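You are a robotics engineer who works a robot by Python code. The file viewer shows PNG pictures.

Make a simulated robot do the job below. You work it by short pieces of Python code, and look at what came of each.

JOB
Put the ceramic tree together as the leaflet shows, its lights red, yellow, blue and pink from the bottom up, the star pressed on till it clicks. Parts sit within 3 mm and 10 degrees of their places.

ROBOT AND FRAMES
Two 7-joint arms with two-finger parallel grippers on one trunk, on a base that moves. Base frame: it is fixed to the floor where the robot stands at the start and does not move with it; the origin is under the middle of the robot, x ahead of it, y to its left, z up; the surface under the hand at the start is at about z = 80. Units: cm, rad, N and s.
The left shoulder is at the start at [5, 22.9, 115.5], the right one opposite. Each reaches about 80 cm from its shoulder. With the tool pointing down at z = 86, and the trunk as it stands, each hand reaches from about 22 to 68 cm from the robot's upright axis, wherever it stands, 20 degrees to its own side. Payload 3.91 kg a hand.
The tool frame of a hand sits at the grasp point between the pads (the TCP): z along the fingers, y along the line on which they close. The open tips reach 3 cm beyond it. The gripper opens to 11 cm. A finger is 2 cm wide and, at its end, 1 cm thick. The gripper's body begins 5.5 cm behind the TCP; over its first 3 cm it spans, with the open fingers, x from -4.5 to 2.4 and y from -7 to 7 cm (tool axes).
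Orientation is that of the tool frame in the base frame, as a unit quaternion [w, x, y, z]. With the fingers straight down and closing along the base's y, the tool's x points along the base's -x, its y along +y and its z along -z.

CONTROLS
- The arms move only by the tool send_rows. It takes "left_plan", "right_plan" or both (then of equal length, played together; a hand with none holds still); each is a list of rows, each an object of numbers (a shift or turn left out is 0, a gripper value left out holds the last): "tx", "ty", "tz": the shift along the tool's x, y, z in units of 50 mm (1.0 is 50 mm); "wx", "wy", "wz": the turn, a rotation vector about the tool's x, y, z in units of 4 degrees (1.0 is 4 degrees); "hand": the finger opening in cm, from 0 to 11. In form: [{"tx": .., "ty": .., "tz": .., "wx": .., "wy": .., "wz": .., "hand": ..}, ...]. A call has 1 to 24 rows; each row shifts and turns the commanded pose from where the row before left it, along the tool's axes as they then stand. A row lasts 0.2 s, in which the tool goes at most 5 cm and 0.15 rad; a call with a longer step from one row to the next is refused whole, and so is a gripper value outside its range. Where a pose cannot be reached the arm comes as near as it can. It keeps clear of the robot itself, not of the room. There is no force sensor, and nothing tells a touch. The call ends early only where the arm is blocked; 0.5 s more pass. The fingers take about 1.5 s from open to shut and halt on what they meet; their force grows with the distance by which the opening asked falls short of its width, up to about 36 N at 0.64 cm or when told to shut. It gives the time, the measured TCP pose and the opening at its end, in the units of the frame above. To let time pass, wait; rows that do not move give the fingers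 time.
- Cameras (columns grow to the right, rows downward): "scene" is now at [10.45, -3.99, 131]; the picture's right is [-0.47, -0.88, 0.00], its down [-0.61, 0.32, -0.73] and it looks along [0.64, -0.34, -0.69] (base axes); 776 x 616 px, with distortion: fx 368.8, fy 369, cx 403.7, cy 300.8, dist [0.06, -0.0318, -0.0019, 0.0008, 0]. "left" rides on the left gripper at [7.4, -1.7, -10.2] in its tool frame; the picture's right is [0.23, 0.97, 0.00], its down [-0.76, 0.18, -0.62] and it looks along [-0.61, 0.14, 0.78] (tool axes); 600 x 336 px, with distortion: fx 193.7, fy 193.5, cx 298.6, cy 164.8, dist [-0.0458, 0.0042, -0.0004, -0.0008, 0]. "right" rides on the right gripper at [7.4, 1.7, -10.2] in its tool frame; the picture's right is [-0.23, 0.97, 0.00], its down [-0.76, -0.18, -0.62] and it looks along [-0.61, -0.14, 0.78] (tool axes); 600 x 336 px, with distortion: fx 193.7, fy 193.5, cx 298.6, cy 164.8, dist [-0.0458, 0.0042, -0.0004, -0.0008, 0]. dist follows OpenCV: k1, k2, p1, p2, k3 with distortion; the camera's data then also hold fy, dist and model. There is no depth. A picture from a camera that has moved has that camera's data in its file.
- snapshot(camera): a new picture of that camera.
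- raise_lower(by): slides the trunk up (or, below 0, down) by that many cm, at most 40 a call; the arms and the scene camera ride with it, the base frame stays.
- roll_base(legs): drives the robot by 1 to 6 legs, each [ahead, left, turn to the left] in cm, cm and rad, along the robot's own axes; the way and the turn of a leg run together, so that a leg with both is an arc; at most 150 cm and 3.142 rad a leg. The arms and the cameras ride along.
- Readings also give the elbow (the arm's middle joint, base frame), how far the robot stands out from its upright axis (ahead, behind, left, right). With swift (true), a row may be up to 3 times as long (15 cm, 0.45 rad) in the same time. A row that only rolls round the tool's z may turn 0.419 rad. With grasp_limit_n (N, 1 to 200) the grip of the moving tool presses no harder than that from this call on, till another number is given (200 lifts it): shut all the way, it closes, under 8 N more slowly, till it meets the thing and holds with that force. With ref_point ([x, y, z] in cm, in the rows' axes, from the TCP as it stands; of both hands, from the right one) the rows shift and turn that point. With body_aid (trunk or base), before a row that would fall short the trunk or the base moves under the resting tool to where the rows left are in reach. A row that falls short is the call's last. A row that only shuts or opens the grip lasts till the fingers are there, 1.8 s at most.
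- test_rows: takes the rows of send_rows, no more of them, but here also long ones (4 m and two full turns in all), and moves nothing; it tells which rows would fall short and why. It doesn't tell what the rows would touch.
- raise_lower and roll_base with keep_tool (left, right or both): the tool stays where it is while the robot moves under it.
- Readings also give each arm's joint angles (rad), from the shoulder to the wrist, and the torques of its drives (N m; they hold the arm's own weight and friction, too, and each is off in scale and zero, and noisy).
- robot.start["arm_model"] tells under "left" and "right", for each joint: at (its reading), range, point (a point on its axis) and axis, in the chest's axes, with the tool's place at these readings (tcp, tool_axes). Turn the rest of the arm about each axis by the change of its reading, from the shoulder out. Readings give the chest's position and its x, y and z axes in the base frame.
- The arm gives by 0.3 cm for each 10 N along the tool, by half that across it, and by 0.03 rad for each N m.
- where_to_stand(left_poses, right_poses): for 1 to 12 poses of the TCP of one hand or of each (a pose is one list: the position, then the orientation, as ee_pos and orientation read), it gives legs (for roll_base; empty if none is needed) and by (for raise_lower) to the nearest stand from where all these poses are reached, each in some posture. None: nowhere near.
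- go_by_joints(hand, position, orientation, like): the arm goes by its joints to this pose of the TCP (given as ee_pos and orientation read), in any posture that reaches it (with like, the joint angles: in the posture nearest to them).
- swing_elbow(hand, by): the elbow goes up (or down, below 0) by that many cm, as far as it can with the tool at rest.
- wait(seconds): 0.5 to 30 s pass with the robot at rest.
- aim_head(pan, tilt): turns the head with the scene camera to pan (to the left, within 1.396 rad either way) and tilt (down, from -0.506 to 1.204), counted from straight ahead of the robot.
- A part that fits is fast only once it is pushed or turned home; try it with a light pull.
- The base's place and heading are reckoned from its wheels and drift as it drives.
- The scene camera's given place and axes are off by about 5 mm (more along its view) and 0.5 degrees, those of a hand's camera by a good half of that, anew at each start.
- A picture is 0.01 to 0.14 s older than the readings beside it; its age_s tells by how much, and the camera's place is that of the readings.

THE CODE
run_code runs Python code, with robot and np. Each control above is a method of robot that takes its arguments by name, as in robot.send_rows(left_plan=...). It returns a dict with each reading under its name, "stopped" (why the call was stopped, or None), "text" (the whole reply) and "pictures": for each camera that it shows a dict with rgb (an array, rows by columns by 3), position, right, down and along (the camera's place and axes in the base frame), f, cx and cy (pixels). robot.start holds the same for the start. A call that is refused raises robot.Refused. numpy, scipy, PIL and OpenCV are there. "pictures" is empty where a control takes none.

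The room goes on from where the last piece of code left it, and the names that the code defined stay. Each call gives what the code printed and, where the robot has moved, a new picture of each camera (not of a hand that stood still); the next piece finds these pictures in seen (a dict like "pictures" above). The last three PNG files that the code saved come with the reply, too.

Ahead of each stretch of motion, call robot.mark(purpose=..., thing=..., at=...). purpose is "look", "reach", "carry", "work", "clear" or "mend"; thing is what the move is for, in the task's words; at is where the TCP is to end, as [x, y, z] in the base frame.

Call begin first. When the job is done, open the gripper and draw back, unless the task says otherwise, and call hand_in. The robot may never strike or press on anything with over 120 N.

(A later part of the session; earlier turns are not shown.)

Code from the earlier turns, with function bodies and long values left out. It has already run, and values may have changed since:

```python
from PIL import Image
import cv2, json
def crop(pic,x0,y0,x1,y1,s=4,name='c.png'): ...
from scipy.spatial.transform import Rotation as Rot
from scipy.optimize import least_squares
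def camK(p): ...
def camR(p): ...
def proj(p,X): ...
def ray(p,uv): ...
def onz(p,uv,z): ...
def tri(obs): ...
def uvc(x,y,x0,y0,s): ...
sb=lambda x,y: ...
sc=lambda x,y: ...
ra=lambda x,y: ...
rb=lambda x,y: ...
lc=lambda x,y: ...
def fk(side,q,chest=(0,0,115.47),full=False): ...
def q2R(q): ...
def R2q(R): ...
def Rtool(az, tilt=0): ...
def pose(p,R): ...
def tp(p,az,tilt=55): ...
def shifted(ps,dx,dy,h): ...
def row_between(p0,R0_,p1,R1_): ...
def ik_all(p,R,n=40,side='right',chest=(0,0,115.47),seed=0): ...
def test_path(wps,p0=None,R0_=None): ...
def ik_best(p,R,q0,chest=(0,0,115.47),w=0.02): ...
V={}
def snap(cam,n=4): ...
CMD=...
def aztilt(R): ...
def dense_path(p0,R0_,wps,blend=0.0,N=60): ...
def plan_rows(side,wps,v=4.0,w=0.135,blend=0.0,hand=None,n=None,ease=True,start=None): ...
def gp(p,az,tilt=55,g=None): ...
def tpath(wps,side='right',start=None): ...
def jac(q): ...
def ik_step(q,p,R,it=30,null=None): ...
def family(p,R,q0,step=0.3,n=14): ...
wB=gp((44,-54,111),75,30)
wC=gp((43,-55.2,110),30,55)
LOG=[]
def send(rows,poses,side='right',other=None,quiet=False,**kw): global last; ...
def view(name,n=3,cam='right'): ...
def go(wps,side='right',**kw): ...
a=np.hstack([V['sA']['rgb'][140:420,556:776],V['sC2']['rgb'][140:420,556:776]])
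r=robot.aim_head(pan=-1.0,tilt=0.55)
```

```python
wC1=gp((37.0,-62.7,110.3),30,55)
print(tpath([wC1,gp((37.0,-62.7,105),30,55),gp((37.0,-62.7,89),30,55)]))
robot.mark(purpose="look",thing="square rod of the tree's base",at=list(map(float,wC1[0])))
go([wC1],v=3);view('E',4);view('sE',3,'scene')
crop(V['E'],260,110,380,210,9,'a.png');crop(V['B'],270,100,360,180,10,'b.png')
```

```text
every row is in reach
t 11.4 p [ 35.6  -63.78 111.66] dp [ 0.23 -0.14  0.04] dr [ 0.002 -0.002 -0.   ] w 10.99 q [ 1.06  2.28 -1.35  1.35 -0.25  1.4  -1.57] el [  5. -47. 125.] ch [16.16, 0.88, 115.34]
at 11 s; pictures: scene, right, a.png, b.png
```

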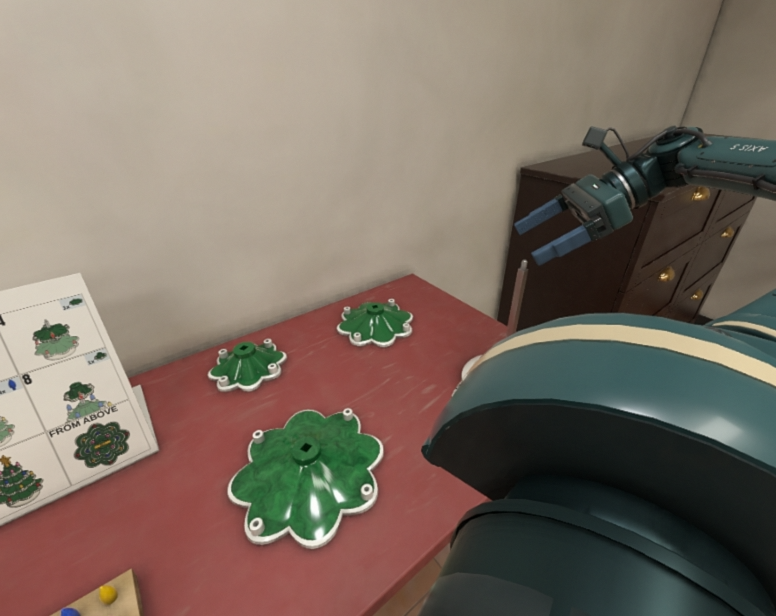

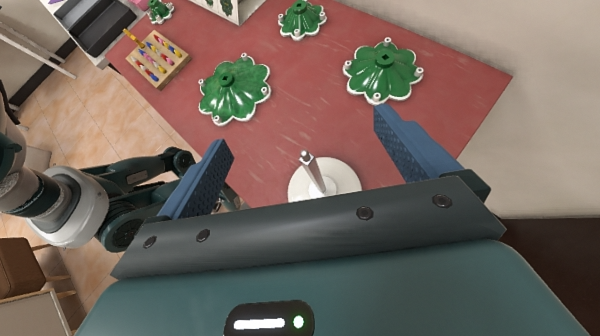

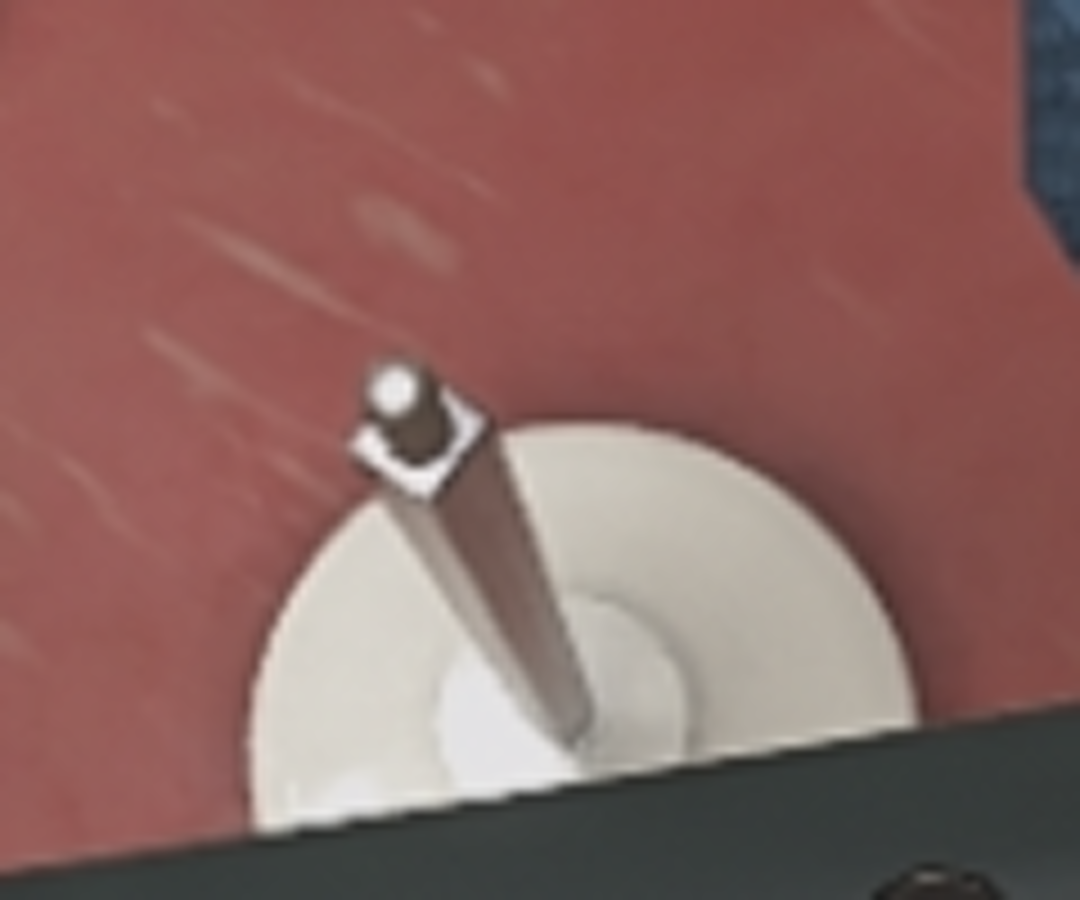

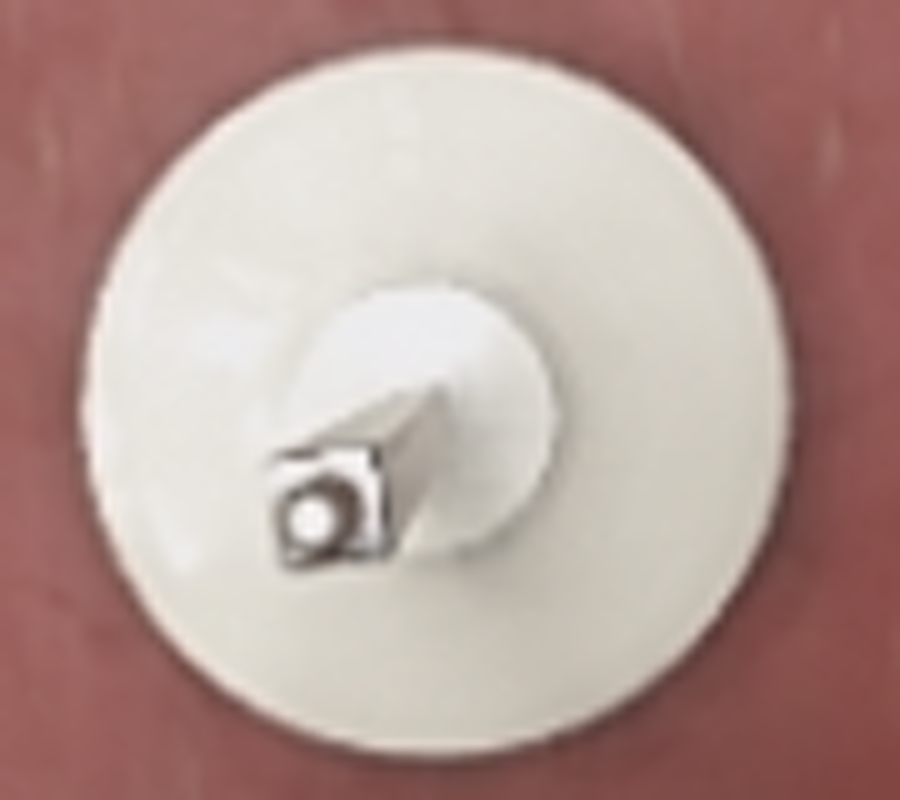

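```python
V['r1']['log']=dict(p=np.array([56.49,-25.28,111.51]),R=q2R([0,0.001,1,0.001]),cmd=(np.array([56.49,-25.28,111.51]),q2R([0,0.001,1,0.001])),q=np.array([-0.407,2.41,0.548,1.909,-0.852,1.323,-2.491]),ch=np.array([16.14,0.95,115.5]))
for k in ['r1','A','B','C','E']:
    p=V[k];l=p['log']
    pf,Rf=fk('right',l['q'],l['ch'])
    print(k,l['R'].T@(p['position']-l['p']),np.degrees(Rot.from_matrix(l['R'].T@camR(p)).as_rotvec()),'fk',pf-l['p'],Rot.from_matrix(Rf@l['R'].T).as_rotvec())
from scipy import ndimage as ndi
def dark_spot(p,uv,rad=3.0,sig=1.0,ch=None):
    im=p['rgb'].astype(float); g=im.mean(2) if ch is None else im[...,ch]
    x,y=uv;x0,y0=int(round(x))-14,int(round(y))-14
    if x<3 or y<3 or x>g.shape[1]-4 or y>g.shape[0]-4: return None
    gp_=np.pad(g,20,mode='edge')[y0+20:y0+49,x0+20:x0+49]
    d=ndi.gaussian_filter(gp_,sig)-ndi.gaussian_filter(gp_,sig*1.7)
    s=8;D=cv2.resize(d,None,fx=s,fy=s,interpolation=cv2.INTER_CUBIC)
    yy,xx=np.mgrid[:D.shape[0],:D.shape[1]];X=(xx+.5)/s-.5+x0;Y=(yy+.5)/s-.5+y0
    loc=(D==ndi.minimum_filter(D,9))&((X-x)**2+(Y-y)**2<rad**2)
    if not loc.any(): return None
    i=np.argmin(np.where(loc,D,1e9));return np.array([X.flat[i],Y.flat[i]]),-D.flat[i]
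def montage(items,half=12,s=8,cols=8,name='m.png'):
    tiles=[]
    for p,uv,marks,label in items:
        x0,y0=int(round(uv[0]))-half,int(round(uv[1]))-half
        im=np.pad(p['rgb'],((80,80),(80,80),(0,0)))[y0+80:y0+80+2*half,x0+80:x0+80+2*half]
        t=cv2.resize(im,None,fx=s,fy=s,interpolation=cv2.INTER_CUBIC).copy()
        for m,c in marks:
            for mm in np.atleast_2d(m):
                cv2.circle(t,(int(round(((mm[0]-x0+.5)*s-.5)*16)),int(round(((mm[1]-y0+.5)*s-.5)*16))),24,c,-1,cv2.LINE_AA,4)
        cv2.putText(t,label,(3,13),0,0.45,(255,255,0),1);tiles.append(t)
    while len(tiles)%cols and len(tiles)>cols: tiles.append(np.zeros_like(tiles[0]))
    Image.fromarray(np.vstack([np.hstack(tiles[i:i+cols]) for i in range(0,len(tiles),cols)])).save(name)
S1=V['s1'];sbb=lambda x,y:uvc(x,y,380,215,5);scc=lambda x,y:uvc(x,y,70,325,8)
init={'T1':[sbb(412,648),sbb(217,512),sbb(142,850),sbb(630,937),sbb(630,573)],'T2':[sbb(929,108),sbb(765,80),sbb(782,229),sbb(1077,259),sbb(1029,103)],'T3':[sbb(242,127),sbb(147,118),sbb(127,235),sbb(338,247),sbb(343,128)]}
for k,v in init.items():
    print(k,onz(S1,v[0],85.3),onz(S1,v[1:],82.3))
print(onz(S1,scc(320,195),86),onz(S1,[scc(608,137),scc(533,378),scc(165,447)],82.3))
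print(tri([(S1,scc(320,195)),(V['C'],(157.5,12.5)),(V['r1'],(519,132))]))
```

```text
r1 [  7.354   1.766 -10.186] [-27.348 -34.658  98.627] fk [-0.034  0.028  0.096] [-0.001 -0.001  0.002]
A [  7.342   1.891 -10.178] [-27.196 -34.482  98.749] fk [-0.05   0.021  0.046] [0.001 0.003 0.001]
B [  7.348   1.721 -10.232] [-27.366 -34.442  98.734] fk [-0.068 -0.011  0.001] [ 0.001 -0.001  0.   ]
C [  7.144   1.571 -10.269] [-27.28  -34.532  98.77 ] fk [-0.229 -0.094 -0.074] [ 0.001  0.001 -0.001]
E [  7.266   1.614 -10.165] [-27.258 -34.484  98.778] fk [-0.074  0.021  0.005] [ 0.    -0.002  0.001]
T1 [[ 55.94  -29.103  85.3  ]] [[ 66.528 -28.173  82.3  ]
 [ 55.072 -18.851  82.3  ]
 [ 45.728 -30.199  82.3  ]
 [ 57.129 -39.55   82.3  ]]
T2 [[ 70.726 -66.107  85.3  ]] [[ 79.003 -65.314  82.3  ]
 [ 69.804 -58.027  82.3  ]
 [ 62.459 -67.256  82.3  ]
 [ 71.74  -74.514  82.3  ]]
T3 [[ 83.652 -39.207  85.3  ]] [[ 90.098 -38.051  82.3  ]
 [ 82.7   -33.054  82.3  ]
 [ 77.726 -40.625  82.3  ]
 [ 85.125 -45.649  82.3  ]]
[[80.046 19.449 86.   ]] [[83.446 16.122 82.3  ]
 [77.262 17.55  82.3  ]
 [78.72  23.671 82.3  ]]
(array([79.817, 19.348, 86.093]), [[0.4, 0.4], [-0.6, 2.0], [-0.8, 3.4]])
at 11 s; pictures: none, as the robot has not moved
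```

```python
TP={'T1':[55.9,-28.9,85.3,10.45,82.3,5.5],'T2':[70.7,-66.1,85.3,8.3,82.3,6.5],'T3':[83.7,-39.2,85.3,6.35,82.3,11.5],'T4':[79.9,19.3,86,4.6,82.3,-44]}
def tierpts(t):
    a=np.radians(t[5]+90*np.arange(4));return np.vstack([t[:3],np.c_[t[0]+t[3]*np.cos(a),t[1]+t[3]*np.sin(a),np.full(4,t[4])]])
# mask of the gripper in the right camera (open fingers)
def grip_mask(uv):
    u,v=uv
    if v>218-(u-150)*(218-172)/(470-150)-4: return True
    for poly in ([(150,220),(190,165),(214,137),(226,137),(237,158),(215,215)],[(371,100),(390,100),(420,120),(475,170),(402,187),(371,132)]):
        if cv2.pointPolygonTest(np.array(poly,np.float32),(float(u),float(v)),True)>-3: return True
    return False
OBS=[]
def detect(k,tiers,camp=None,rad=4.0):
    p=V[k];cp=camp or p;items=[];out=[]
    for tn in tiers:
        X=tierpts(np.array(TP[tn]));uvs=proj(cp,X)
        for j,(uv,x) in enumerate(zip(uvs,X)):
            dep=(x-cp['position'])@camR(cp)[:,2]
            if dep<3 or not(4<uv[0]<p['rgb'].shape[1]-4 and 4<uv[1]<p['rgb'].shape[0]-4):continue
            if p['f']<200 and grip_mask(uv):continue
            sz=p['f']/dep
            d=dark_spot(p,uv,rad,sig=max(0.7,sz*(0.4 if j==0 else 0.2)),ch=1)
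            if d is None: continue
            out.append((k,tn,j,d[0]));items.append((p,uv,[(uv,(255,0,0)),(d[0],(0,255,255))],f'{k} {tn}.{j}'))
    return out,items
items=[];cand=[]
for k in ['r1','A','B','C','E']:
    o,it=detect(k,['T1','T2','T3']);cand+=o;items+=it
montage(items,half=10,s=6,cols=11,name='a.png');print(len(cand))
```

```text
50
at 11 s; pictures: a.png
```

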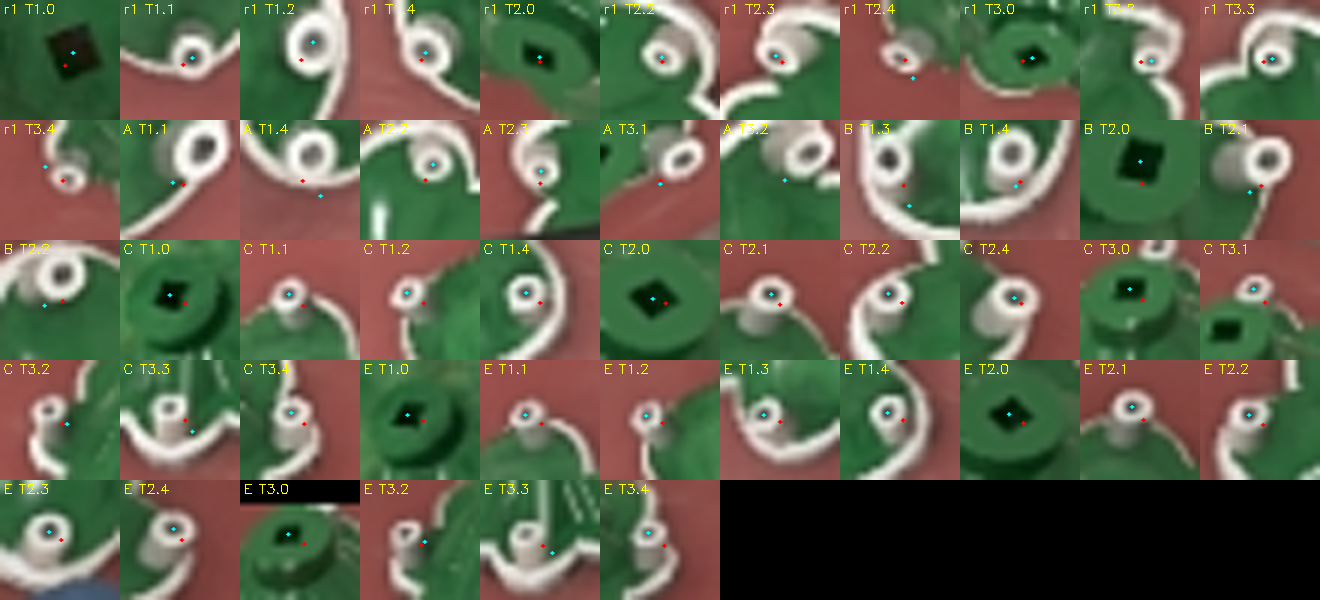

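```python
CH0=np.array([16.15,0.93,115.47])
NOM_t=np.array([7.35,1.72,-10.2]);NOM_R=Rot.from_rotvec(np.radians([-27.29,-34.52,98.73])).as_matrix()
def meanR(Rs): u,s,vt=np.linalg.svd(sum(Rs));return u@vt
def hand_pose(p):
    # mean of the reading, the pose behind the picture's camera data, and the joints' forward kinematics
    l=p['log'];Rc=camR(p)@NOM_R.T;pc=p['position']-Rc@NOM_t
    pf,Rf=fk('right',l['q'],CH0)
    return (l['p']+pc+pf)/3,meanR([l['R'],Rc,Rf])
CAL=np.zeros(6);SCAL=np.zeros(6);DV={}
def cam_from(p,hp,cal):
    pos,R=hp;Rc=R@NOM_R@Rot.from_rotvec(cal[3:]).as_matrix()
    return dict(p,position=pos+R@(NOM_t+cal[:3]),right=Rc[:,0],down=Rc[:,1],along=Rc[:,2])
def cam(k,cal=None,dv=None,scal=None):
    p=V[k];d=DV.get(k,np.zeros(6)) if dv is None else dv
    if p['f']<200:
        if 'hp' not in p: p['hp']=hand_pose(p)
        pos,R=p['hp'];return cam_from(p,(pos+d[:3],Rot.from_rotvec(d[3:]).as_matrix()@R),CAL if cal is None else cal)
    c=SCAL if scal is None else scal;R=camR(p);Rc=Rot.from_rotvec(d[3:]).as_matrix()@R@Rot.from_rotvec(c[3:]).as_matrix()
    return dict(p,position=p['position']+R@c[:3]+d[:3],right=Rc[:,0],down=Rc[:,1],along=Rc[:,2])
def BA(obs,sp=0.06,sr=0.0012,spx=0.25,verbose=True):
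    global CAL,SCAL
    ks=sorted({o[0] for o in obs});ts=sorted({o[1] for o in obs})
    x0=np.r_[CAL,SCAL,np.concatenate([DV.get(k,np.zeros(6)) for k in ks]),np.concatenate([TP[t] for t in ts])]
    by={k:[o for o in obs if o[0]==k] for k in ks}
    def un(x): return x[:6],x[6:12],x[12:12+6*len(ks)].reshape(-1,6),x[12+6*len(ks):].reshape(-1,6)
    def f(x,raw=False):
        c,s,dv,tp_=un(x);X={t:tierpts(tp_[i]) for i,t in enumerate(ts)};res=[]
        for i,k in enumerate(ks):
            cp=cam(k,c,dv[i],s);res.append(proj(cp,[X[o[1]][o[2]] for o in by[k]])-np.array([o[3] for o in by[k]]))
        if raw: return res
        r_=np.concatenate(res).ravel()/spx;r_=np.sign(r_)*np.sqrt(4*np.log1p(r_**2/4))
        return np.r_[r_,c[:3]/0.3,c[3:]/0.006,s[:3]/0.6,s[3:]/0.01,(dv[:,:3]/sp).ravel(),(dv[:,3:]/sr).ravel()]
    r=least_squares(f,x0,x_scale='jac');c,s,dv,tp_=un(r.x);CAL=c.copy();SCAL=s.copy()
    for i,k in enumerate(ks):DV[k]=dv[i].copy()
    for i,t in enumerate(ts):TP[t]=tp_[i].copy()
    sd=np.sqrt(np.diag(np.linalg.inv(r.jac.T@r.jac)))
    if verbose:
        print('CAL',CAL[:3],np.degrees(CAL[3:]),'sd',sd[:3],np.degrees(sd[3:6]));print('SCAL',SCAL[:3],np.degrees(SCAL[3:]))
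        for k,rs in zip(ks,f(r.x,True)): print(k,len(rs),'med %.2f'%np.median(np.linalg.norm(rs,axis=1)),'max %.2f'%np.linalg.norm(rs,axis=1).max(),DV[k][:3].round(2),(DV[k][3:]*1000).round(1))
        for i,t in enumerate(ts):print(t,TP[t],'sd',un(sd)[3][i])
bad={('r1','T2',4),('r1','T3',4),('A','T1',1),('A','T1',4),('A','T3',1),('A','T3',2),('B','T1',3),('B','T1',4),('B','T2',1),('B','T2',2),('C','T3',2),('C','T3',3),('E','T3',2),('E','T3',3)}
obs=[o for o in cand if o[:3] not in bad]
for k in ['s1','sE']:
    o,it=detect(k,['T1','T2','T3'],rad=3 if k=='s1' else 4);obs+=o if k=='s1' else []
BA(obs,spx=1.0,verbose=False);BA(obs,verbose=False)
obs=[];items=[]
for k in ['r1','A','B','C','E','s1','sE']:
    o,it=detect(k,['T1','T2','T3'],cam(k),rad=1.8);obs+=o;items+=it
BA(obs)
montage(items,half=10,s=6,cols=12,name='a.png')
```

```text
CAL [-0.292  0.022  0.233] [-0.142 -0.033  0.167] sd [0.104 0.095 0.14 ] [0.086 0.082 0.121]
SCAL [-0.491  0.049 -0.602] [-0.133  0.053 -0.022]
A 8 med 0.12 max 0.25 [ 0.   -0.04  0.02] [-0.6 -0.3 -0.9]
B 5 med 0.12 max 0.14 [ 0.02 -0.03 -0.  ] [-0.2 -0.2 -1.2]
C 13 med 0.15 max 0.36 [-0.02  0.02  0.  ] [-1.2 -0.5  2.6]
E 14 med 0.13 max 0.35 [ 0.03  0.01 -0.02] [ 0.7 -0.  -1.1]
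r1 12 med 0.10 max 0.33 [-0.03  0.01 -0.01] [0.  0.5 0.2]
s1 15 med 0.15 max 0.22 [0.01 0.02 0.  ] [ 0.5 -0.1 -0.1]
sE 15 med 0.15 max 0.26 [-0.02 -0.01  0.  ] [-0.3  0.4 -0. ]
T1 [ 55.823 -28.49   85.407  10.443  82.561   5.621] sd [0.115 0.063 0.224 0.043 0.23  0.143]
T2 [ 70.5   -65.63   85.314   8.351  82.501   6.433] sd [0.2   0.1   0.218 0.037 0.224 0.166]
T3 [ 83.593 -38.656  85.351   6.356  82.537  10.908] sd [0.224 0.082 0.223 0.03  0.23  0.198]
at 11 s; pictures: a.png
```

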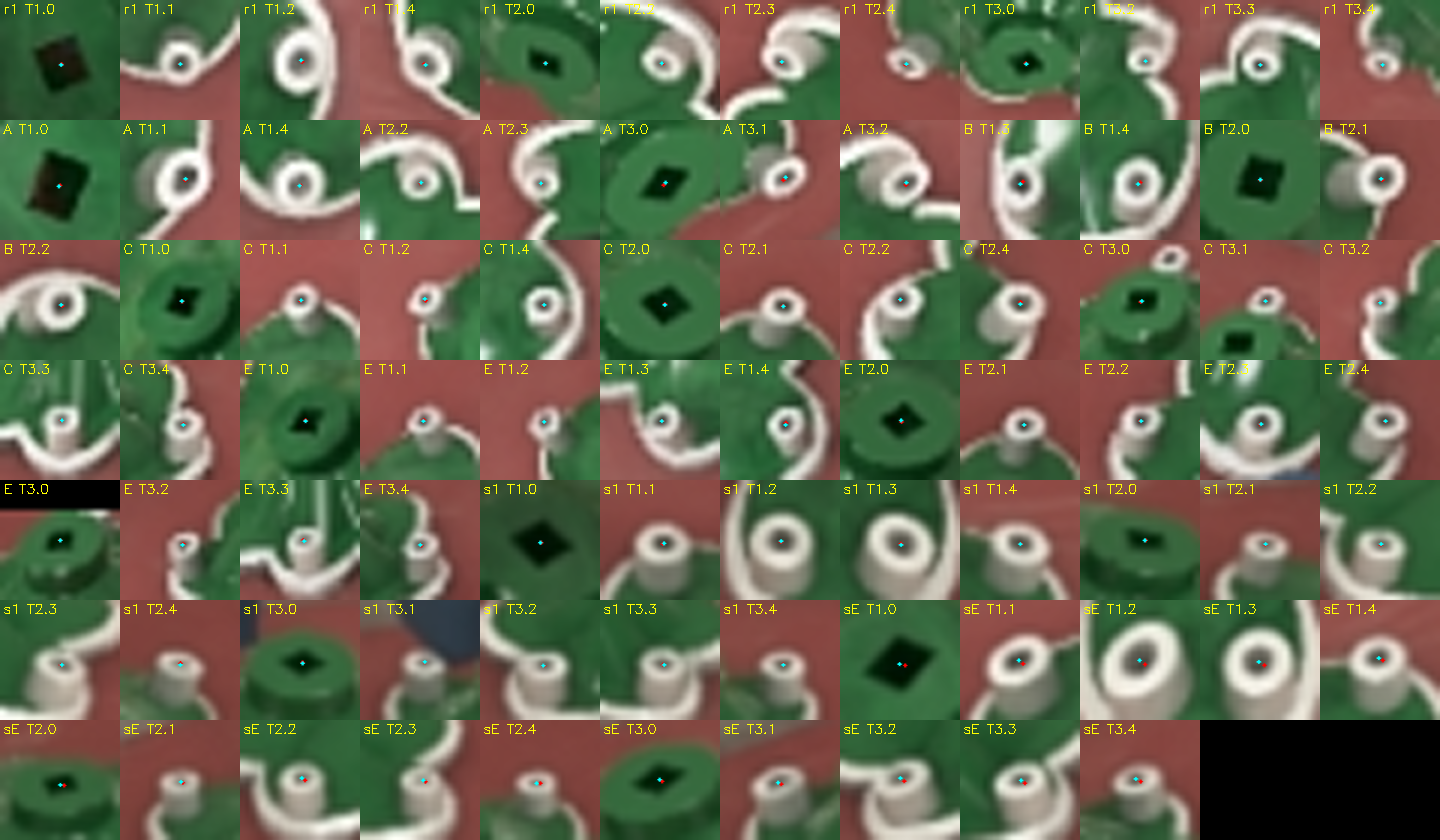

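```python
def overlay(cp,curves,box,s=8,name=None,pts=()):
    x0,y0,x1,y1=box;im=np.pad(cp['rgb'],((100,100),(100,100),(0,0)))[y0+100:y1+100,x0+100:x1+100]
    t=cv2.resize(im,None,fx=s,fy=s,interpolation=cv2.INTER_CUBIC).copy()
    for C,c in curves:
        uv=proj(cp,C);q=np.round(((uv-[x0,y0]+.5)*s-.5)*16).astype(np.int32)
        cv2.polylines(t,[q],False,c,1,cv2.LINE_AA,4)
    for X,c in pts:
        for uv in proj(cp,X):
            q=np.round(((uv-[x0,y0]+.5)*s-.5)*16).astype(int);cv2.circle(t,(int(q[0]),int(q[1])),32,c,-1,cv2.LINE_AA,4)
    if name: Image.fromarray(t).save(name)
    return t
def circ(c,r,n=48,a0=0,a1=360):
    a=np.radians(np.linspace(a0,a1,n));return np.c_[c[0]+r*np.cos(a),c[1]+r*np.sin(a),np.full(n,c[2])]
def sq(c,h,yaw):
    a=np.radians(yaw+45+90*np.arange(5));return np.c_[c[0]+h*2**.5*np.cos(a),c[1]+h*2**.5*np.sin(a),np.full(5,c[2])]
def edge_pts(cp,C,rng=2.5,sign=0,w=None,thr=6):
    # sub-pixel edge points near a projected 3D curve; returns index, point, normal
    uv=proj(cp,C);t=np.gradient(uv,axis=0);t/=np.linalg.norm(t,axis=1,keepdims=True)+1e-9;nr=np.c_[t[:,1],-t[:,0]]
    im=cp['rgb'].astype(float);ds=np.arange(-rng-1,rng+1.01,0.1);out=[]
    for i in range(len(uv)):
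        if not(2<uv[i,0]<im.shape[1]-3 and 2<uv[i,1]<im.shape[0]-3):continue
        if cp['f']<200 and cp.get('mask',True) and grip_mask(uv[i]):continue
        q=uv[i]+np.outer(ds,nr[i])
        pr_=np.stack([ndi.map_coordinates(im[...,c],[q[:,1],q[:,0]],order=1) for c in range(3)],1)
        g=ndi.gaussian_filter1d(pr_,5,axis=0,order=1)*10
        g=np.linalg.norm(g,axis=1)/1.73 if w is None else sign*(g@np.array(w))
        j=np.argmax(g[10:-10])+10
        if g[j]>thr and 10<j<len(ds)-11: out.append((i,q[j],nr[i]))
    return out
def fit_curves(model,x0,views,iters=(3,2,1.2),prior=None):
    # model(x,view)-> list of (curve, kwargs)
    x=np.array(x0,float)
    for rng in iters:
        E=[(k,j,edge_pts(cp,C,rng,**kw)) for k,cp in views.items() for j,(C,kw) in enumerate(model(x,k))]
        def f(y):
            M={k:model(y,k) for k in views};r_=[]
            for k,j,e in E:
                if not e: continue
                uv=proj(views[k],M[k][j][0][[a[0] for a in e]])
                r_.append(((uv-np.array([a[1] for a in e]))*np.array([a[2] for a in e])).sum(1))
            r_=np.concatenate(r_)
            return r_ if prior is None else np.r_[r_,(y-np.array(x0))*0.25/np.array(prior)]
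        r=least_squares(f,x,loss='cauchy',f_scale=0.3);x=r.x
    return x,float(np.median(np.abs(r.fun))),len(r.fun)
vs={k:cam(k) for k in ['r1','A','B','s1','sA']}
def mdisc(x,k):
    cp=vs[k];az=np.degrees(np.arctan2(x[1]-cp['position'][1],x[0]-cp['position'][0]))
    return [(circ(x[:3],x[3],60,az-75,az+75) if k!='B' else circ(x[:3],x[3],100),dict(w=(0,.5,.5),sign=1))]
xd,e,n=fit_curves(mdisc,[43.3,-54.7,81.6,8.0],vs,(5,3,1.5));print(xd,e,n)
print('shoulder',tri([(cam('B'),uvc(333,507,270,100,10)),(cam('sA'),uvc(497,272,556,140,3))]))
print('pin tip',tri([(cam('B'),uvc(311,517,270,100,10)),(cam('sA'),uvc(519,240,556,140,3))]))
print('foot',tri([(cam('B'),uvc(420,420,270,100,10)),(cam('sA'),uvc(270,596,556,140,3))]))
cE=cam('E');uE=lambda x,y:uvc(x,y,260,110,9)
c3=onz(cE,[uE(345,448),uE(428,508),uE(497,424)],105.7);print(c3,np.degrees(np.arctan2(*np.diff(c3,axis=0)[:,1::-1].T)),np.linalg.norm(np.diff(c3,axis=0),axis=1),(c3[0]+c3[2])/2)
Image.fromarray(np.hstack([overlay(cam('B'),[(circ(xd[:3],xd[3]),(255,0,0))],(270,100,360,190),6),overlay(cam('sA'),[(circ(xd[:3],xd[3]),(255,0,0))],(575,310,665,400),6)])).save('a.png')
```

```text
[ 43.246 -55.146  81.356   7.932] 0.10228373832363961 275
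shoulder (array([ 43.276, -55.245, 105.563]), [[-0.5, 0.5], [-0.7, -0.1]])
pin tip (array([ 43.247, -55.176, 107.083]), [[-0.4, 0.4], [-0.6, -0.1]])
foot (array([ 43.227, -55.179,  85.418]), [[-0.1, 0.1], [-0.2, -0.1]])
[[ 36.732 -62.007 105.7  ]
 [ 36.408 -63.098 105.7  ]
 [ 37.506 -63.455 105.7  ]] [-106.506  -18.003] [1.138 1.154] [ 37.119 -62.731 105.7  ]
at 11 s; pictures: a.png
```

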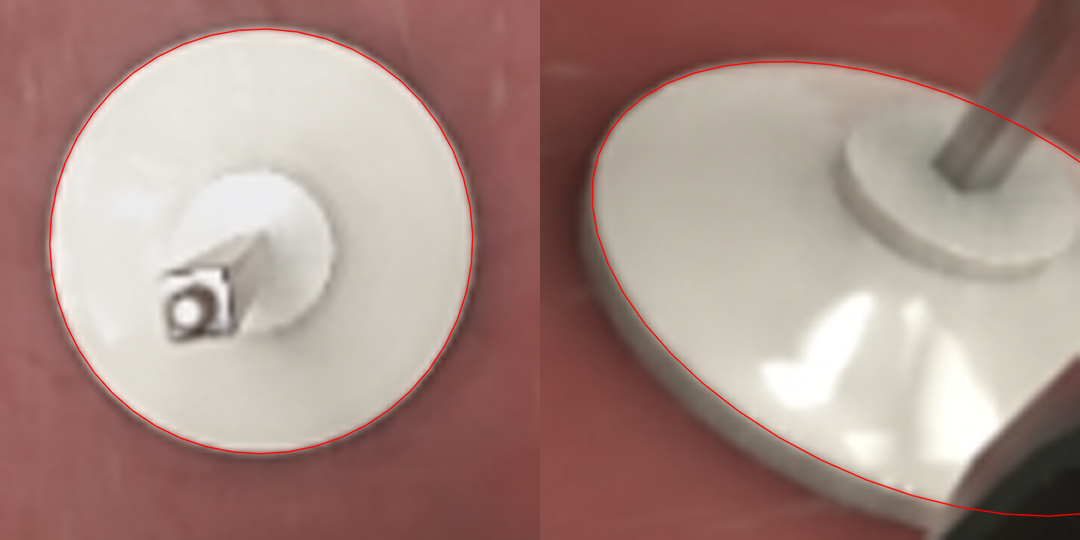

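```python
def seg(a,b,n=12,t0=0.15,t1=0.85): return np.array(a)+np.outer(np.linspace(t0,t1,n),np.array(b)-np.array(a))
def rod_edges(x,cp,z0=92,z1=104.8,which=(0,1,2)):
    c=sq([x[0],x[1],0],x[2],x[3])[:4,:2];v=np.array(x[:2])-cp['position'][:2];v/=np.linalg.norm(v);nrm=np.array([-v[1],v[0]])
    rel=c-cp['position'][:2];ang=(rel@nrm)/(rel@v);idx=[np.argmin(ang),np.argmin(rel@v),np.argmax(ang)]
    return [seg([*c[idx[i]],z0],[*c[idx[i]],z1],40,0,1) for i in which]
cE=cam('E')
xE,e,n=fit_curves(lambda x,k:[(circ([x[0],x[1],81.356],7.932,80,-60,120),dict(w=(0,.5,.5),sign=1))],[37.1,-62.7],{'E':cE});print('disc',xE,e,n)
xr,e,n=fit_curves(lambda x,k:[(c,dict(thr=3)) for c in rod_edges(x,cE)],[37.1,-62.7,0.59,-17],{'E':cE},(1.5,1.2,1),prior=[0.1,0.1,0.1,10]);print('rod E',xr,e,n)
cS=cam('sA');xs,e,n=fit_curves(lambda x,k:[(c,dict(thr=2)) for c in rod_edges(x,cS,88,104)],[43.25,-55.17,0.59,-17],{'s':cS},(2,1.5,1),prior=[0.1,0.1,0.1,10]);print('rod sA',xs,e,n)
cB=cam('B');c3=onz(cB,[uvc(*q,270,100,10) for q in [(270,455),(378,443),(392,559),(284,572)]],105.6);print(np.degrees(np.arctan2(*(np.roll(c3,-1,0)-c3)[:,1::-1].T)),np.linalg.norm(np.roll(c3,-1,0)-c3,axis=1))
def hole_model(t,off):
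    def m(x,k):
        c=sq([t[0]+x[2],t[1]+x[3],t[2]],x[0],x[1]);return [(seg(c[i],c[i+1],8,0.25,0.75),dict(w=(0,1,0),sign=1,thr=4)) for i in range(4)]
    return m
for tn,ks,off in [('T1',['r1','A','sE','s1'],0),('T2',['B','C'],45),('T3',['A','C'],0)]:
    for k in ks:
        x,e,n=fit_curves(hole_model(TP[tn],off),[0.65,TP[tn][5]+off,0,0],{k:cam(k)},(1.5,1,1));print(tn,k,x,round(e,2),n,'rel',x[1]-TP[tn][5])
overlay(cE,[(sq([xr[0],xr[1],105.6],xr[2],xr[3]),(255,0,0)),(circ([xr[0],xr[1],81.356],7.932),(255,0,0))]+[(c,(0,255,0)) for c in rod_edges(xr,cE)],(280,140,370,210),12,'a.png');
```

```text
disc [ 37.175 -62.631] 0.09271200530431184 71
rod E [ 37.121 -62.715   0.557 -15.762] 0.09818192910047878 121
rod sA [ 43.224 -55.178   0.564 -16.14 ] 0.09946190877394737 120
[ -19.779 -109.17   161.191   70.311] [1.11  1.191 1.121 1.209]
Traceback (most recent call last):
  File "code24", line 18, in <module>
    x,e,n=fit_curves(hole_model(TP[tn],off),[0.65,TP[tn][5]+off,0,0],{k:cam(k)},(1.5,1,1));print(tn,k,x,round(e,2),n,'rel',x[1]-TP[tn][5])
          ~~~~~~~~~~^^^^^^^^^^^^^^^^^^^^^^^^^^^^^^^^^^^^^^^^^^^^^^^^^^^^^^^^^^^^^^^^^^^^^^
  File "code23", line 44, in fit_curves
    r=least_squares(f,x,loss='cauchy',f_scale=0.3);x=r.x
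  File "code23", line 42, in f
    r_=np.concatenate(r_)
ValueError: need at least one array to concatenate
at 11 s; pictures: none, as the robot has not moved
```

```python
def hole_model(t):
    def m(x,k):
        c=sq([t[0]+x[2],t[1]+x[3],t[2]],x[0],x[1]);return [(seg(c[i],c[i+1],8,0.25,0.75),dict(w=(0,1,0),sign=-1,thr=4)) for i in range(4)]
    return m
for tn,ks,off in [('T1',['r1','A','sE','s1'],0),('T2',['B','C'],45),('T3',['A','C'],0)]:
    for k in ks:
        x,e,n=fit_curves(hole_model(TP[tn]),[0.65,TP[tn][5]+off,0,0],{k:cam(k)},(1.5,1,1));print(tn,k,x,round(e,2),n,'rel %.1f'%(x[1]-TP[tn][5]))
t=TP['T1'];t2=TP['T2']
a=overlay(cam('sE'),[(circ(t[:3],2.1),(255,0,0)),(circ(t[:3]-[0,0,1.0],2.1),(255,255,0))],(280,425,335,480),12)
b=overlay(cam('C'),[(circ(t2[:3],2.1),(255,0,0)),(circ(t2[:3]-[0,0,1.0],2.1),(255,255,0))],(387,60,442,115),12)
Image.fromarray(np.hstack([a,b])).save('a.png')
# finger tips in the tool frame
def toolcam(p,cal=None): return cam_from(p,(np.zeros(3),np.eye(3)),CAL if cal is None else cal)
tc=toolcam(V['C'])
def fing(y): return np.array([[1,y,-2],[1,y,3],[-1,y,3],[-1,y,-2]],float)
a=overlay(tc,[(fing(-5.5),(255,0,0))],(195,125,250,200),10);b=overlay(tc,[(fing(5.5),(255,0,0))],(360,95,415,170),10)
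Image.fromarray(np.hstack([a,b])).save('b.png')
overlay(cE,[(sq([xr[0],xr[1],105.6],xr[2],xr[3]),(255,0,0)),(circ([xr[0],xr[1],81.356],7.932),(255,0,0))]+[(c,(0,255,0)) for c in rod_edges(xr,cE)],(280,140,370,210),12,'c.png');
```

```text
T1 r1 [0.628 7.021 0.023 0.01 ] 0.09 32 rel 1.4
T1 A [ 0.633  6.241  0.027 -0.035] 0.1 32 rel 0.6
T1 sE [ 0.612  6.657 -0.003  0.009] 0.1 32 rel 1.0
T1 s1 [ 0.604  6.993 -0.01  -0.   ] 0.03 32 rel 1.4
T2 B [ 0.62  51.7    0.047 -0.003] 0.1 32 rel 45.3
T2 C [ 0.626 49.222 -0.005 -0.034] 0.08 32 rel 42.8
T3 A [ 0.606 14.801  0.005  0.01 ] 0.09 32 rel 3.9
T3 C [ 0.646 12.463  0.073 -0.062] 0.02 32 rel 1.6
at 11 s; pictures: a.png, b.png, c.png
```

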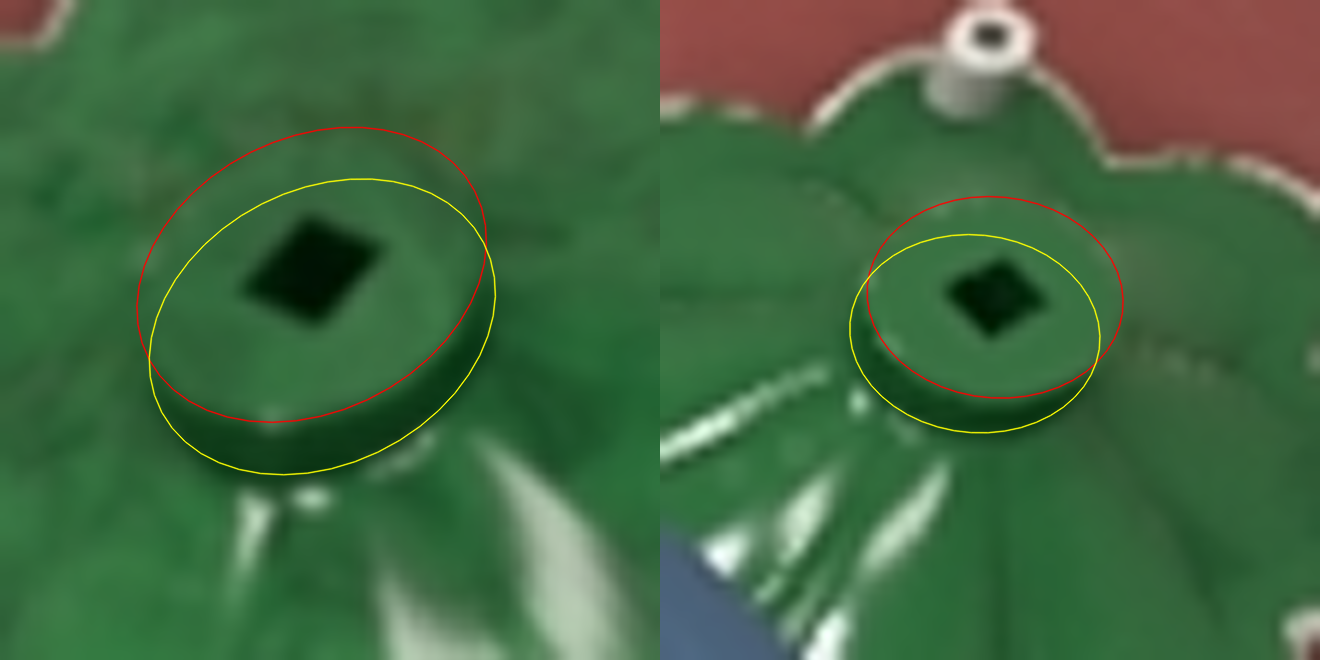

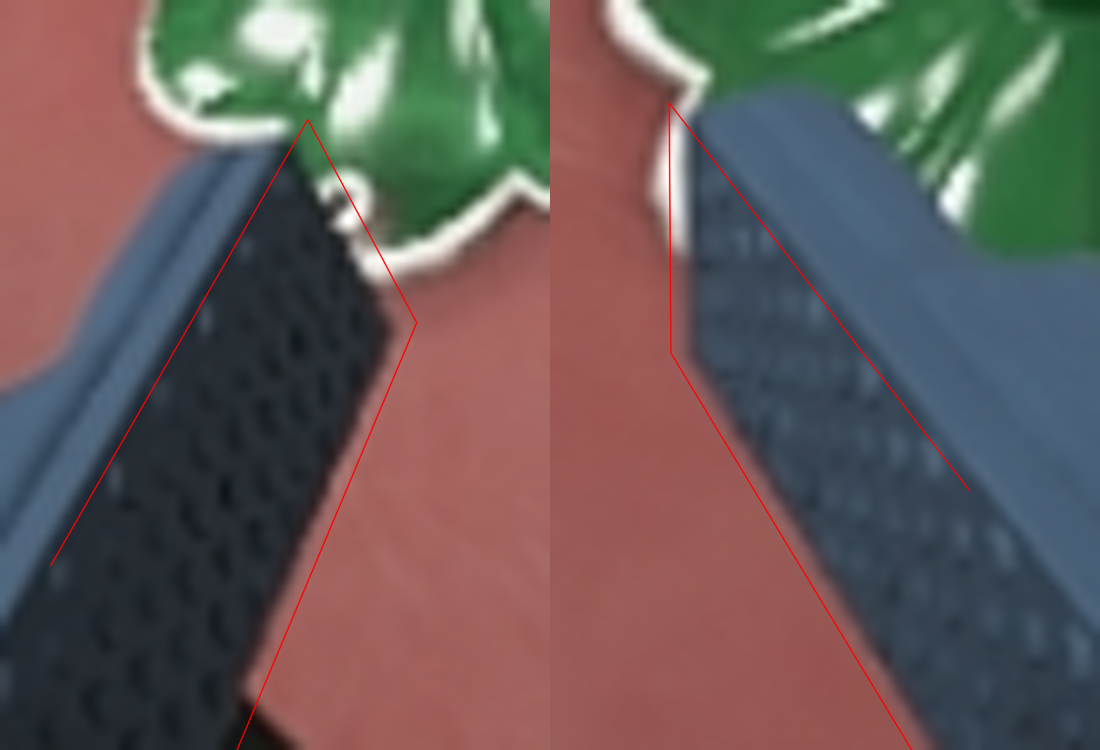

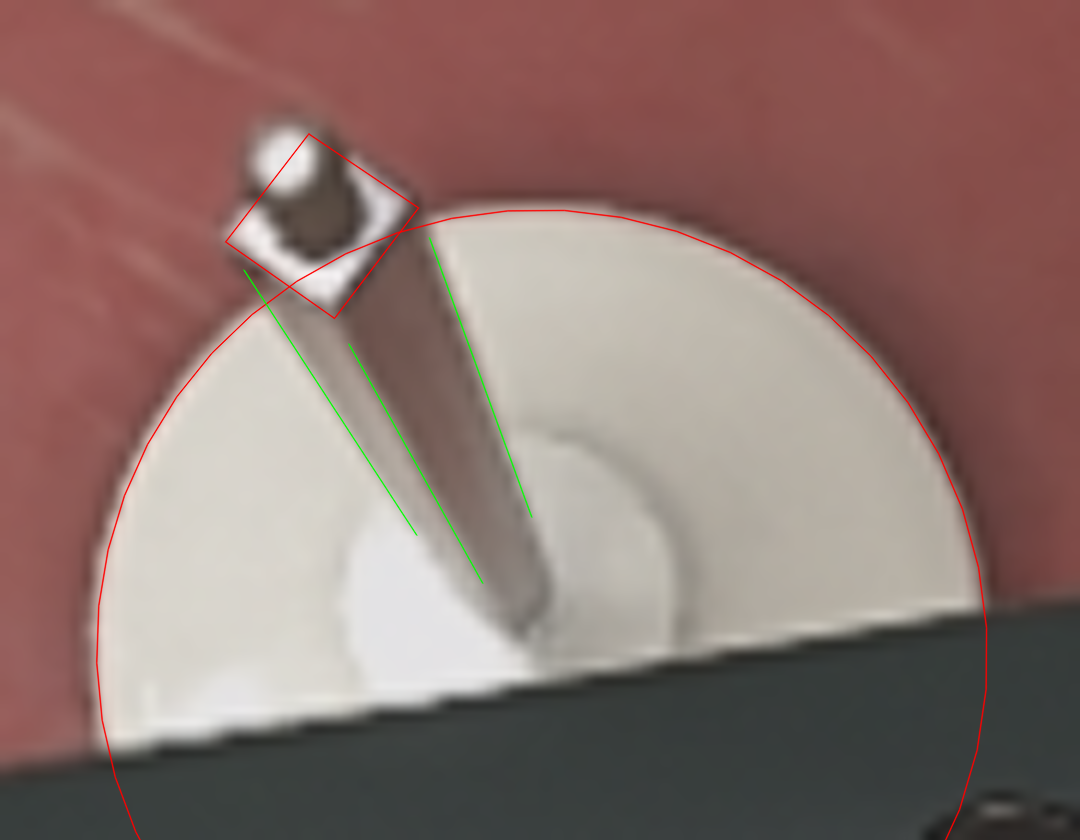

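```python
ROD=np.array([37.13,-62.70]);RYAW=-17.0;G=2.15
azP=30.0;az1=azP+(TP['T1'][5]+0.3-RYAW)
t=TP['T1'];print(az1)
w1=gp((50,-40,108),45);w2=gp((t[0]-1,t[1]-2,97),az1);w3=gp((t[0],t[1],t[2]+3.5),az1)
print(tpath([w1,w2,w3,gp((t[0],t[1],t[2]+0.36),az1),gp((t[0],t[1],100),az1),gp((52,-37,114),45),gp((*ROD,114),azP),gp((*ROD,90),azP)]))
robot.mark(purpose="reach",thing="largest tier",at=list(map(float,gp((t[0],t[1],t[2]+0.36),az1)[0])))
go([w1,w2,w3],blend=5,hand=7.5);view('F',3);view('sF',3,'scene')
o,it=detect('F',['T1','T2','T3'],cam('F'),rad=3);montage(it,half=14,s=6,cols=8,name='a.png')
```

```text
52.921175319559914
every row is in reach
t 14.8 p [ 54.65 -29.88  90.29] dp [-0.11  0.02  0.15] dr [ 0.    -0.001 -0.003] w 7.52 q [ 0.65  1.64 -1.21  2.07 -0.61  0.37 -1.42] el [ 22. -53. 116.] ch [16.39, 0.96, 115.55]
at 15 s; pictures: scene, right, a.png
```

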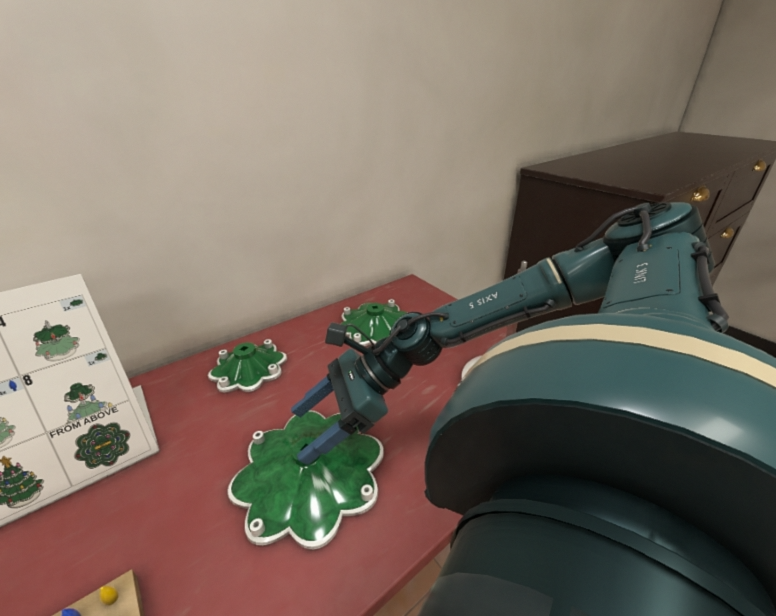

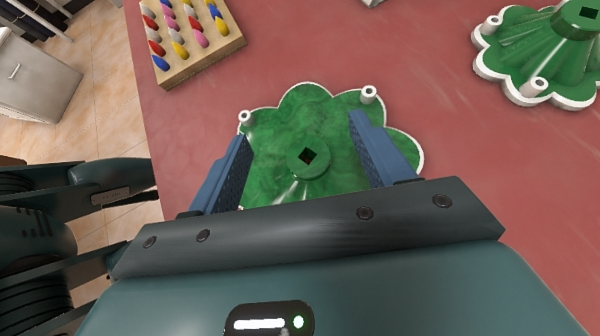

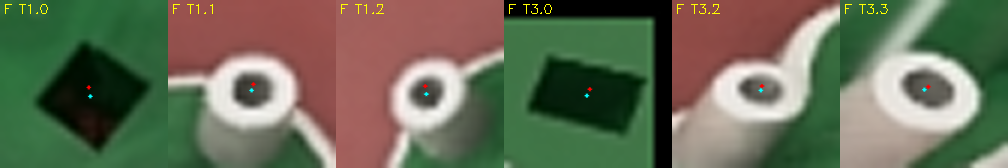

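```python
def meas_socket(cp,X,ri=None,ro=None,it=(1.5,1,1)):
    free=ri is None
    az=np.degrees(np.arctan2(X[1]-cp['position'][1],X[0]-cp['position'][0]))
    def m(x,k):
        c=[x[0],x[1],X[2]]
        return [(circ(c,x[2] if free else ri,25),dict(w=(.33,.33,.33),sign=-1,thr=8)),(circ(c,x[3] if free else ro,25,az-100,az+100),dict(w=(0,.5,.5),sign=1,thr=15))]
    x,e,n=fit_curves(m,[X[0],X[1],0.3,0.72] if free else [X[0],X[1]],{'v':cp},it)
    return x,proj(cp,[x[0],x[1],X[2]])[0],e,n
def meas_hole(cp,t,off=0,it=(2,1.2,1)):
    x,e,n=fit_curves(hole_model(t),[0.625,t[5]+off,0,0],{'v':cp},it)
    return x,proj(cp,[t[0]+x[2],t[1]+x[3],t[2]])[0],e,n
cF=cam('F')
for tn,j in [('T1',1),('T1',2),('T3',2),('T3',3)]: print(tn,j,meas_socket(cF,tierpts(TP[tn])[j]))
print(meas_hole(cF,TP['T1']),meas_hole(cF,TP['T3']))
```

```text
T1 1 (array([ 66.098, -27.535,   0.365,   0.771]), array([368.534,  90.591]), 0.10882794890132785, 50)
T1 2 (array([ 54.725, -18.254,   0.362,   0.768]), array([243.7  , 115.015]), 0.09782038392107613, 50)
T3 2 (array([ 82.281, -32.458,   0.368,   0.77 ]), array([494.348,  19.566]), 0.11730447587050763, 45)
T3 3 (array([ 77.304, -39.882,   0.381,   0.748]), array([539.221,  82.39 ]), 0.099833977387964, 50)
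(array([ 0.631,  5.876, -0.049, -0.119]), array([306.866, 155.291]), 0.02693223374385075, 32) (array([ 0.64 , 10.495, -0.129, -0.014]), array([588.3  ,  12.286]), 0.10045698464538223, 29)
at 15 s; pictures: none, as the robot has not moved
```

```python
HOFF={'T1':0,'T2':45,'T3':0,'T4':45}
def detect2(k,tiers,skip=(),rad=1.8,src=None):
    p=V[k];cp=cam(k);out=[];items=[]
    for tn in tiers:
        X=tierpts(np.array(TP[tn]));uvs=proj(cp,X)
        for j,(uv,x) in enumerate(zip(uvs,X)):
            if (tn,j) in skip: continue
            dep=(x-cp['position'])@camR(cp)[:,2];sz=p['f']/max(dep,1e-3);mg=max(4,0.75*sz)
            if dep<3 or not(mg<uv[0]<p['rgb'].shape[1]-mg and mg<uv[1]<p['rgb'].shape[0]-mg):continue
            if p['f']<200 and cp.get('mask',True) and grip_mask(uv):continue
            try:
                if sz>5.5:
                    _,u,e,n=meas_hole(cp,TP[tn],HOFF[tn[:2]]) if j==0 else meas_socket(cp,x,0.365,0.77,(rad,1.2,1))
                    if e>0.2 or n<(24 if j==0 else 36): continue
                else:
                    d=dark_spot(p,uv,rad,sig=max(0.7,sz*(0.4 if j==0 else 0.2)),ch=1)
                    if d is None: continue
                    u=d[0]
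            except ValueError: continue
            out.append((k,tn,j,u));items.append((p,uv,[(uv,(255,0,0)),(u,(0,255,255))],f'{k} {tn}.{j}'))
    return out,items
obs=[]
for k in ['r1','A','B','C','E','F','s1','sE']: obs+=detect2(k,['T1','T2','T3'])[0]
BA(obs,spx=0.2)
for k in ['r1','A','B','C','E','F']:
    l=V[k]['log'];hp=V[k]['hp'];print(k,'pose-cmd',hp[0]+DV[k][:3]-l['cmd'][0],(Rot.from_matrix(hp[1]@l['cmd'][1].T).as_rotvec()+DV[k][3:])*1000)
cF=cam('F');t=TP['T1']
overlay(cF,[(circ(t[:3],2.15),(255,0,0)),(circ(t[:3]-[0,0,1.0],2.15),(255,255,0))],(270,120,350,200),12,'a.png');
```

```text
CAL [-0.284  0.011  0.299] [-0.157  0.01   0.146] sd [0.088 0.069 0.119] [0.064 0.057 0.089]
SCAL [-0.456  0.159 -0.563] [-0.079  0.01  -0.051]
A 8 med 0.13 max 0.25 [ 0.01 -0.04  0.03] [-0.7 -0.4 -0.9]
B 5 med 0.10 max 0.14 [ 0.03 -0.04 -0.01] [-0.4 -0.3 -1.4]
C 13 med 0.15 max 0.31 [-0.03  0.02 -0.02] [-1.6 -0.6  3.2]
E 14 med 0.12 max 0.34 [ 0.03  0.01 -0.04] [ 0.6 -0.1 -1. ]
F 6 med 0.11 max 0.24 [0.02 0.03 0.03] [ 0.6  0.4 -1. ]
r1 12 med 0.10 max 0.20 [-0.05  0.    0.01] [-0.3  0.6  0.8]
s1 15 med 0.12 max 0.22 [0.01 0.03 0.  ] [ 0.4 -0.1 -0.1]
sE 15 med 0.13 max 0.22 [-0.02 -0.01  0.  ] [-0.3  0.3  0.1]
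T1 [ 55.836 -28.505  85.322  10.427  82.504   5.688] sd [0.084 0.042 0.163 0.025 0.165 0.1  ]
T2 [ 70.538 -65.619  85.272   8.352  82.461   6.483] sd [0.126 0.068 0.16  0.021 0.162 0.123]
T3 [ 83.614 -38.638  85.293   6.351  82.486  10.958] sd [0.136 0.059 0.159 0.018 0.164 0.136]
r1 pose-cmd [-0.052  0.02   0.035] [-1.169 -0.426  1.802]
A pose-cmd [0.039 0.009 0.109] [ 2.697 -1.792 -0.441]
B pose-cmd [ 0.1   -0.027  0.1  ] [-1.509  0.885  1.075]
C pose-cmd [0.006 0.026 0.061] [ 2.339 -3.789  0.419]
E pose-cmd [ 0.211 -0.07   0.018] [ 2.875 -2.921 -1.137]
F pose-cmd [-0.074  0.068  0.13 ] [ 1.182 -1.104 -4.028]
at 15 s; pictures: a.png
```

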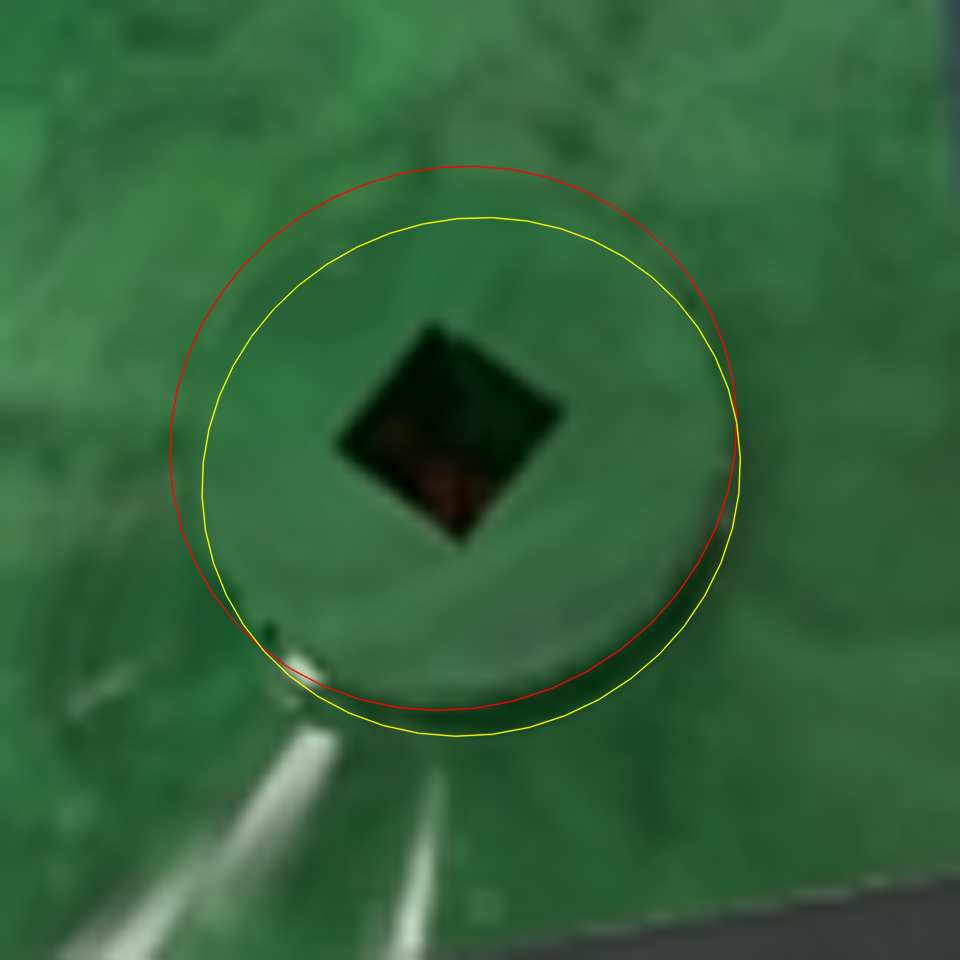

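```python
def finger_model(ws):
    def m(x,k):
        out=[]
        for sg in (-1,1):
            y=sg*(ws[k]/2+x[3]);o=-x[:3]
            out+=[(seg([x[4],y,3],[-x[4],y,3],12,0.15,0.85)+o,dict(thr=5)),(seg([-x[4],y,3],[-x[4],y,-2],25,0.08,0.9)+o,dict(thr=5)),(seg([x[4],y,3],[x[4],y,-2],25,0.08,0.9)+o,dict(thr=3))]
        return out
    return m
ws={'C':10.99,'E':10.99,'B':10.99,'F':7.52}
vs={k:dict(toolcam(V[k]),mask=False) for k in ws}
x,e,n=fit_curves(finger_model(ws),[0,0,0.1,0.1,1.0],vs,(2,1.2,1));print(x,e,n)
a=overlay(vs['F'],[(c,(255,0,0)) for c,_ in finger_model(ws)(x,'F')],(210,120,270,200),10);b=overlay(vs['F'],[(c,(255,0,0)) for c,_ in finger_model(ws)(x,'F')],(340,100,400,180),10)
Image.fromarray(np.hstack([a,b])).save('a.png')
```

```text
[-0.124  0.     0.276  0.024  0.964] 0.10074823998335221 483
at 15 s; pictures: a.png
```

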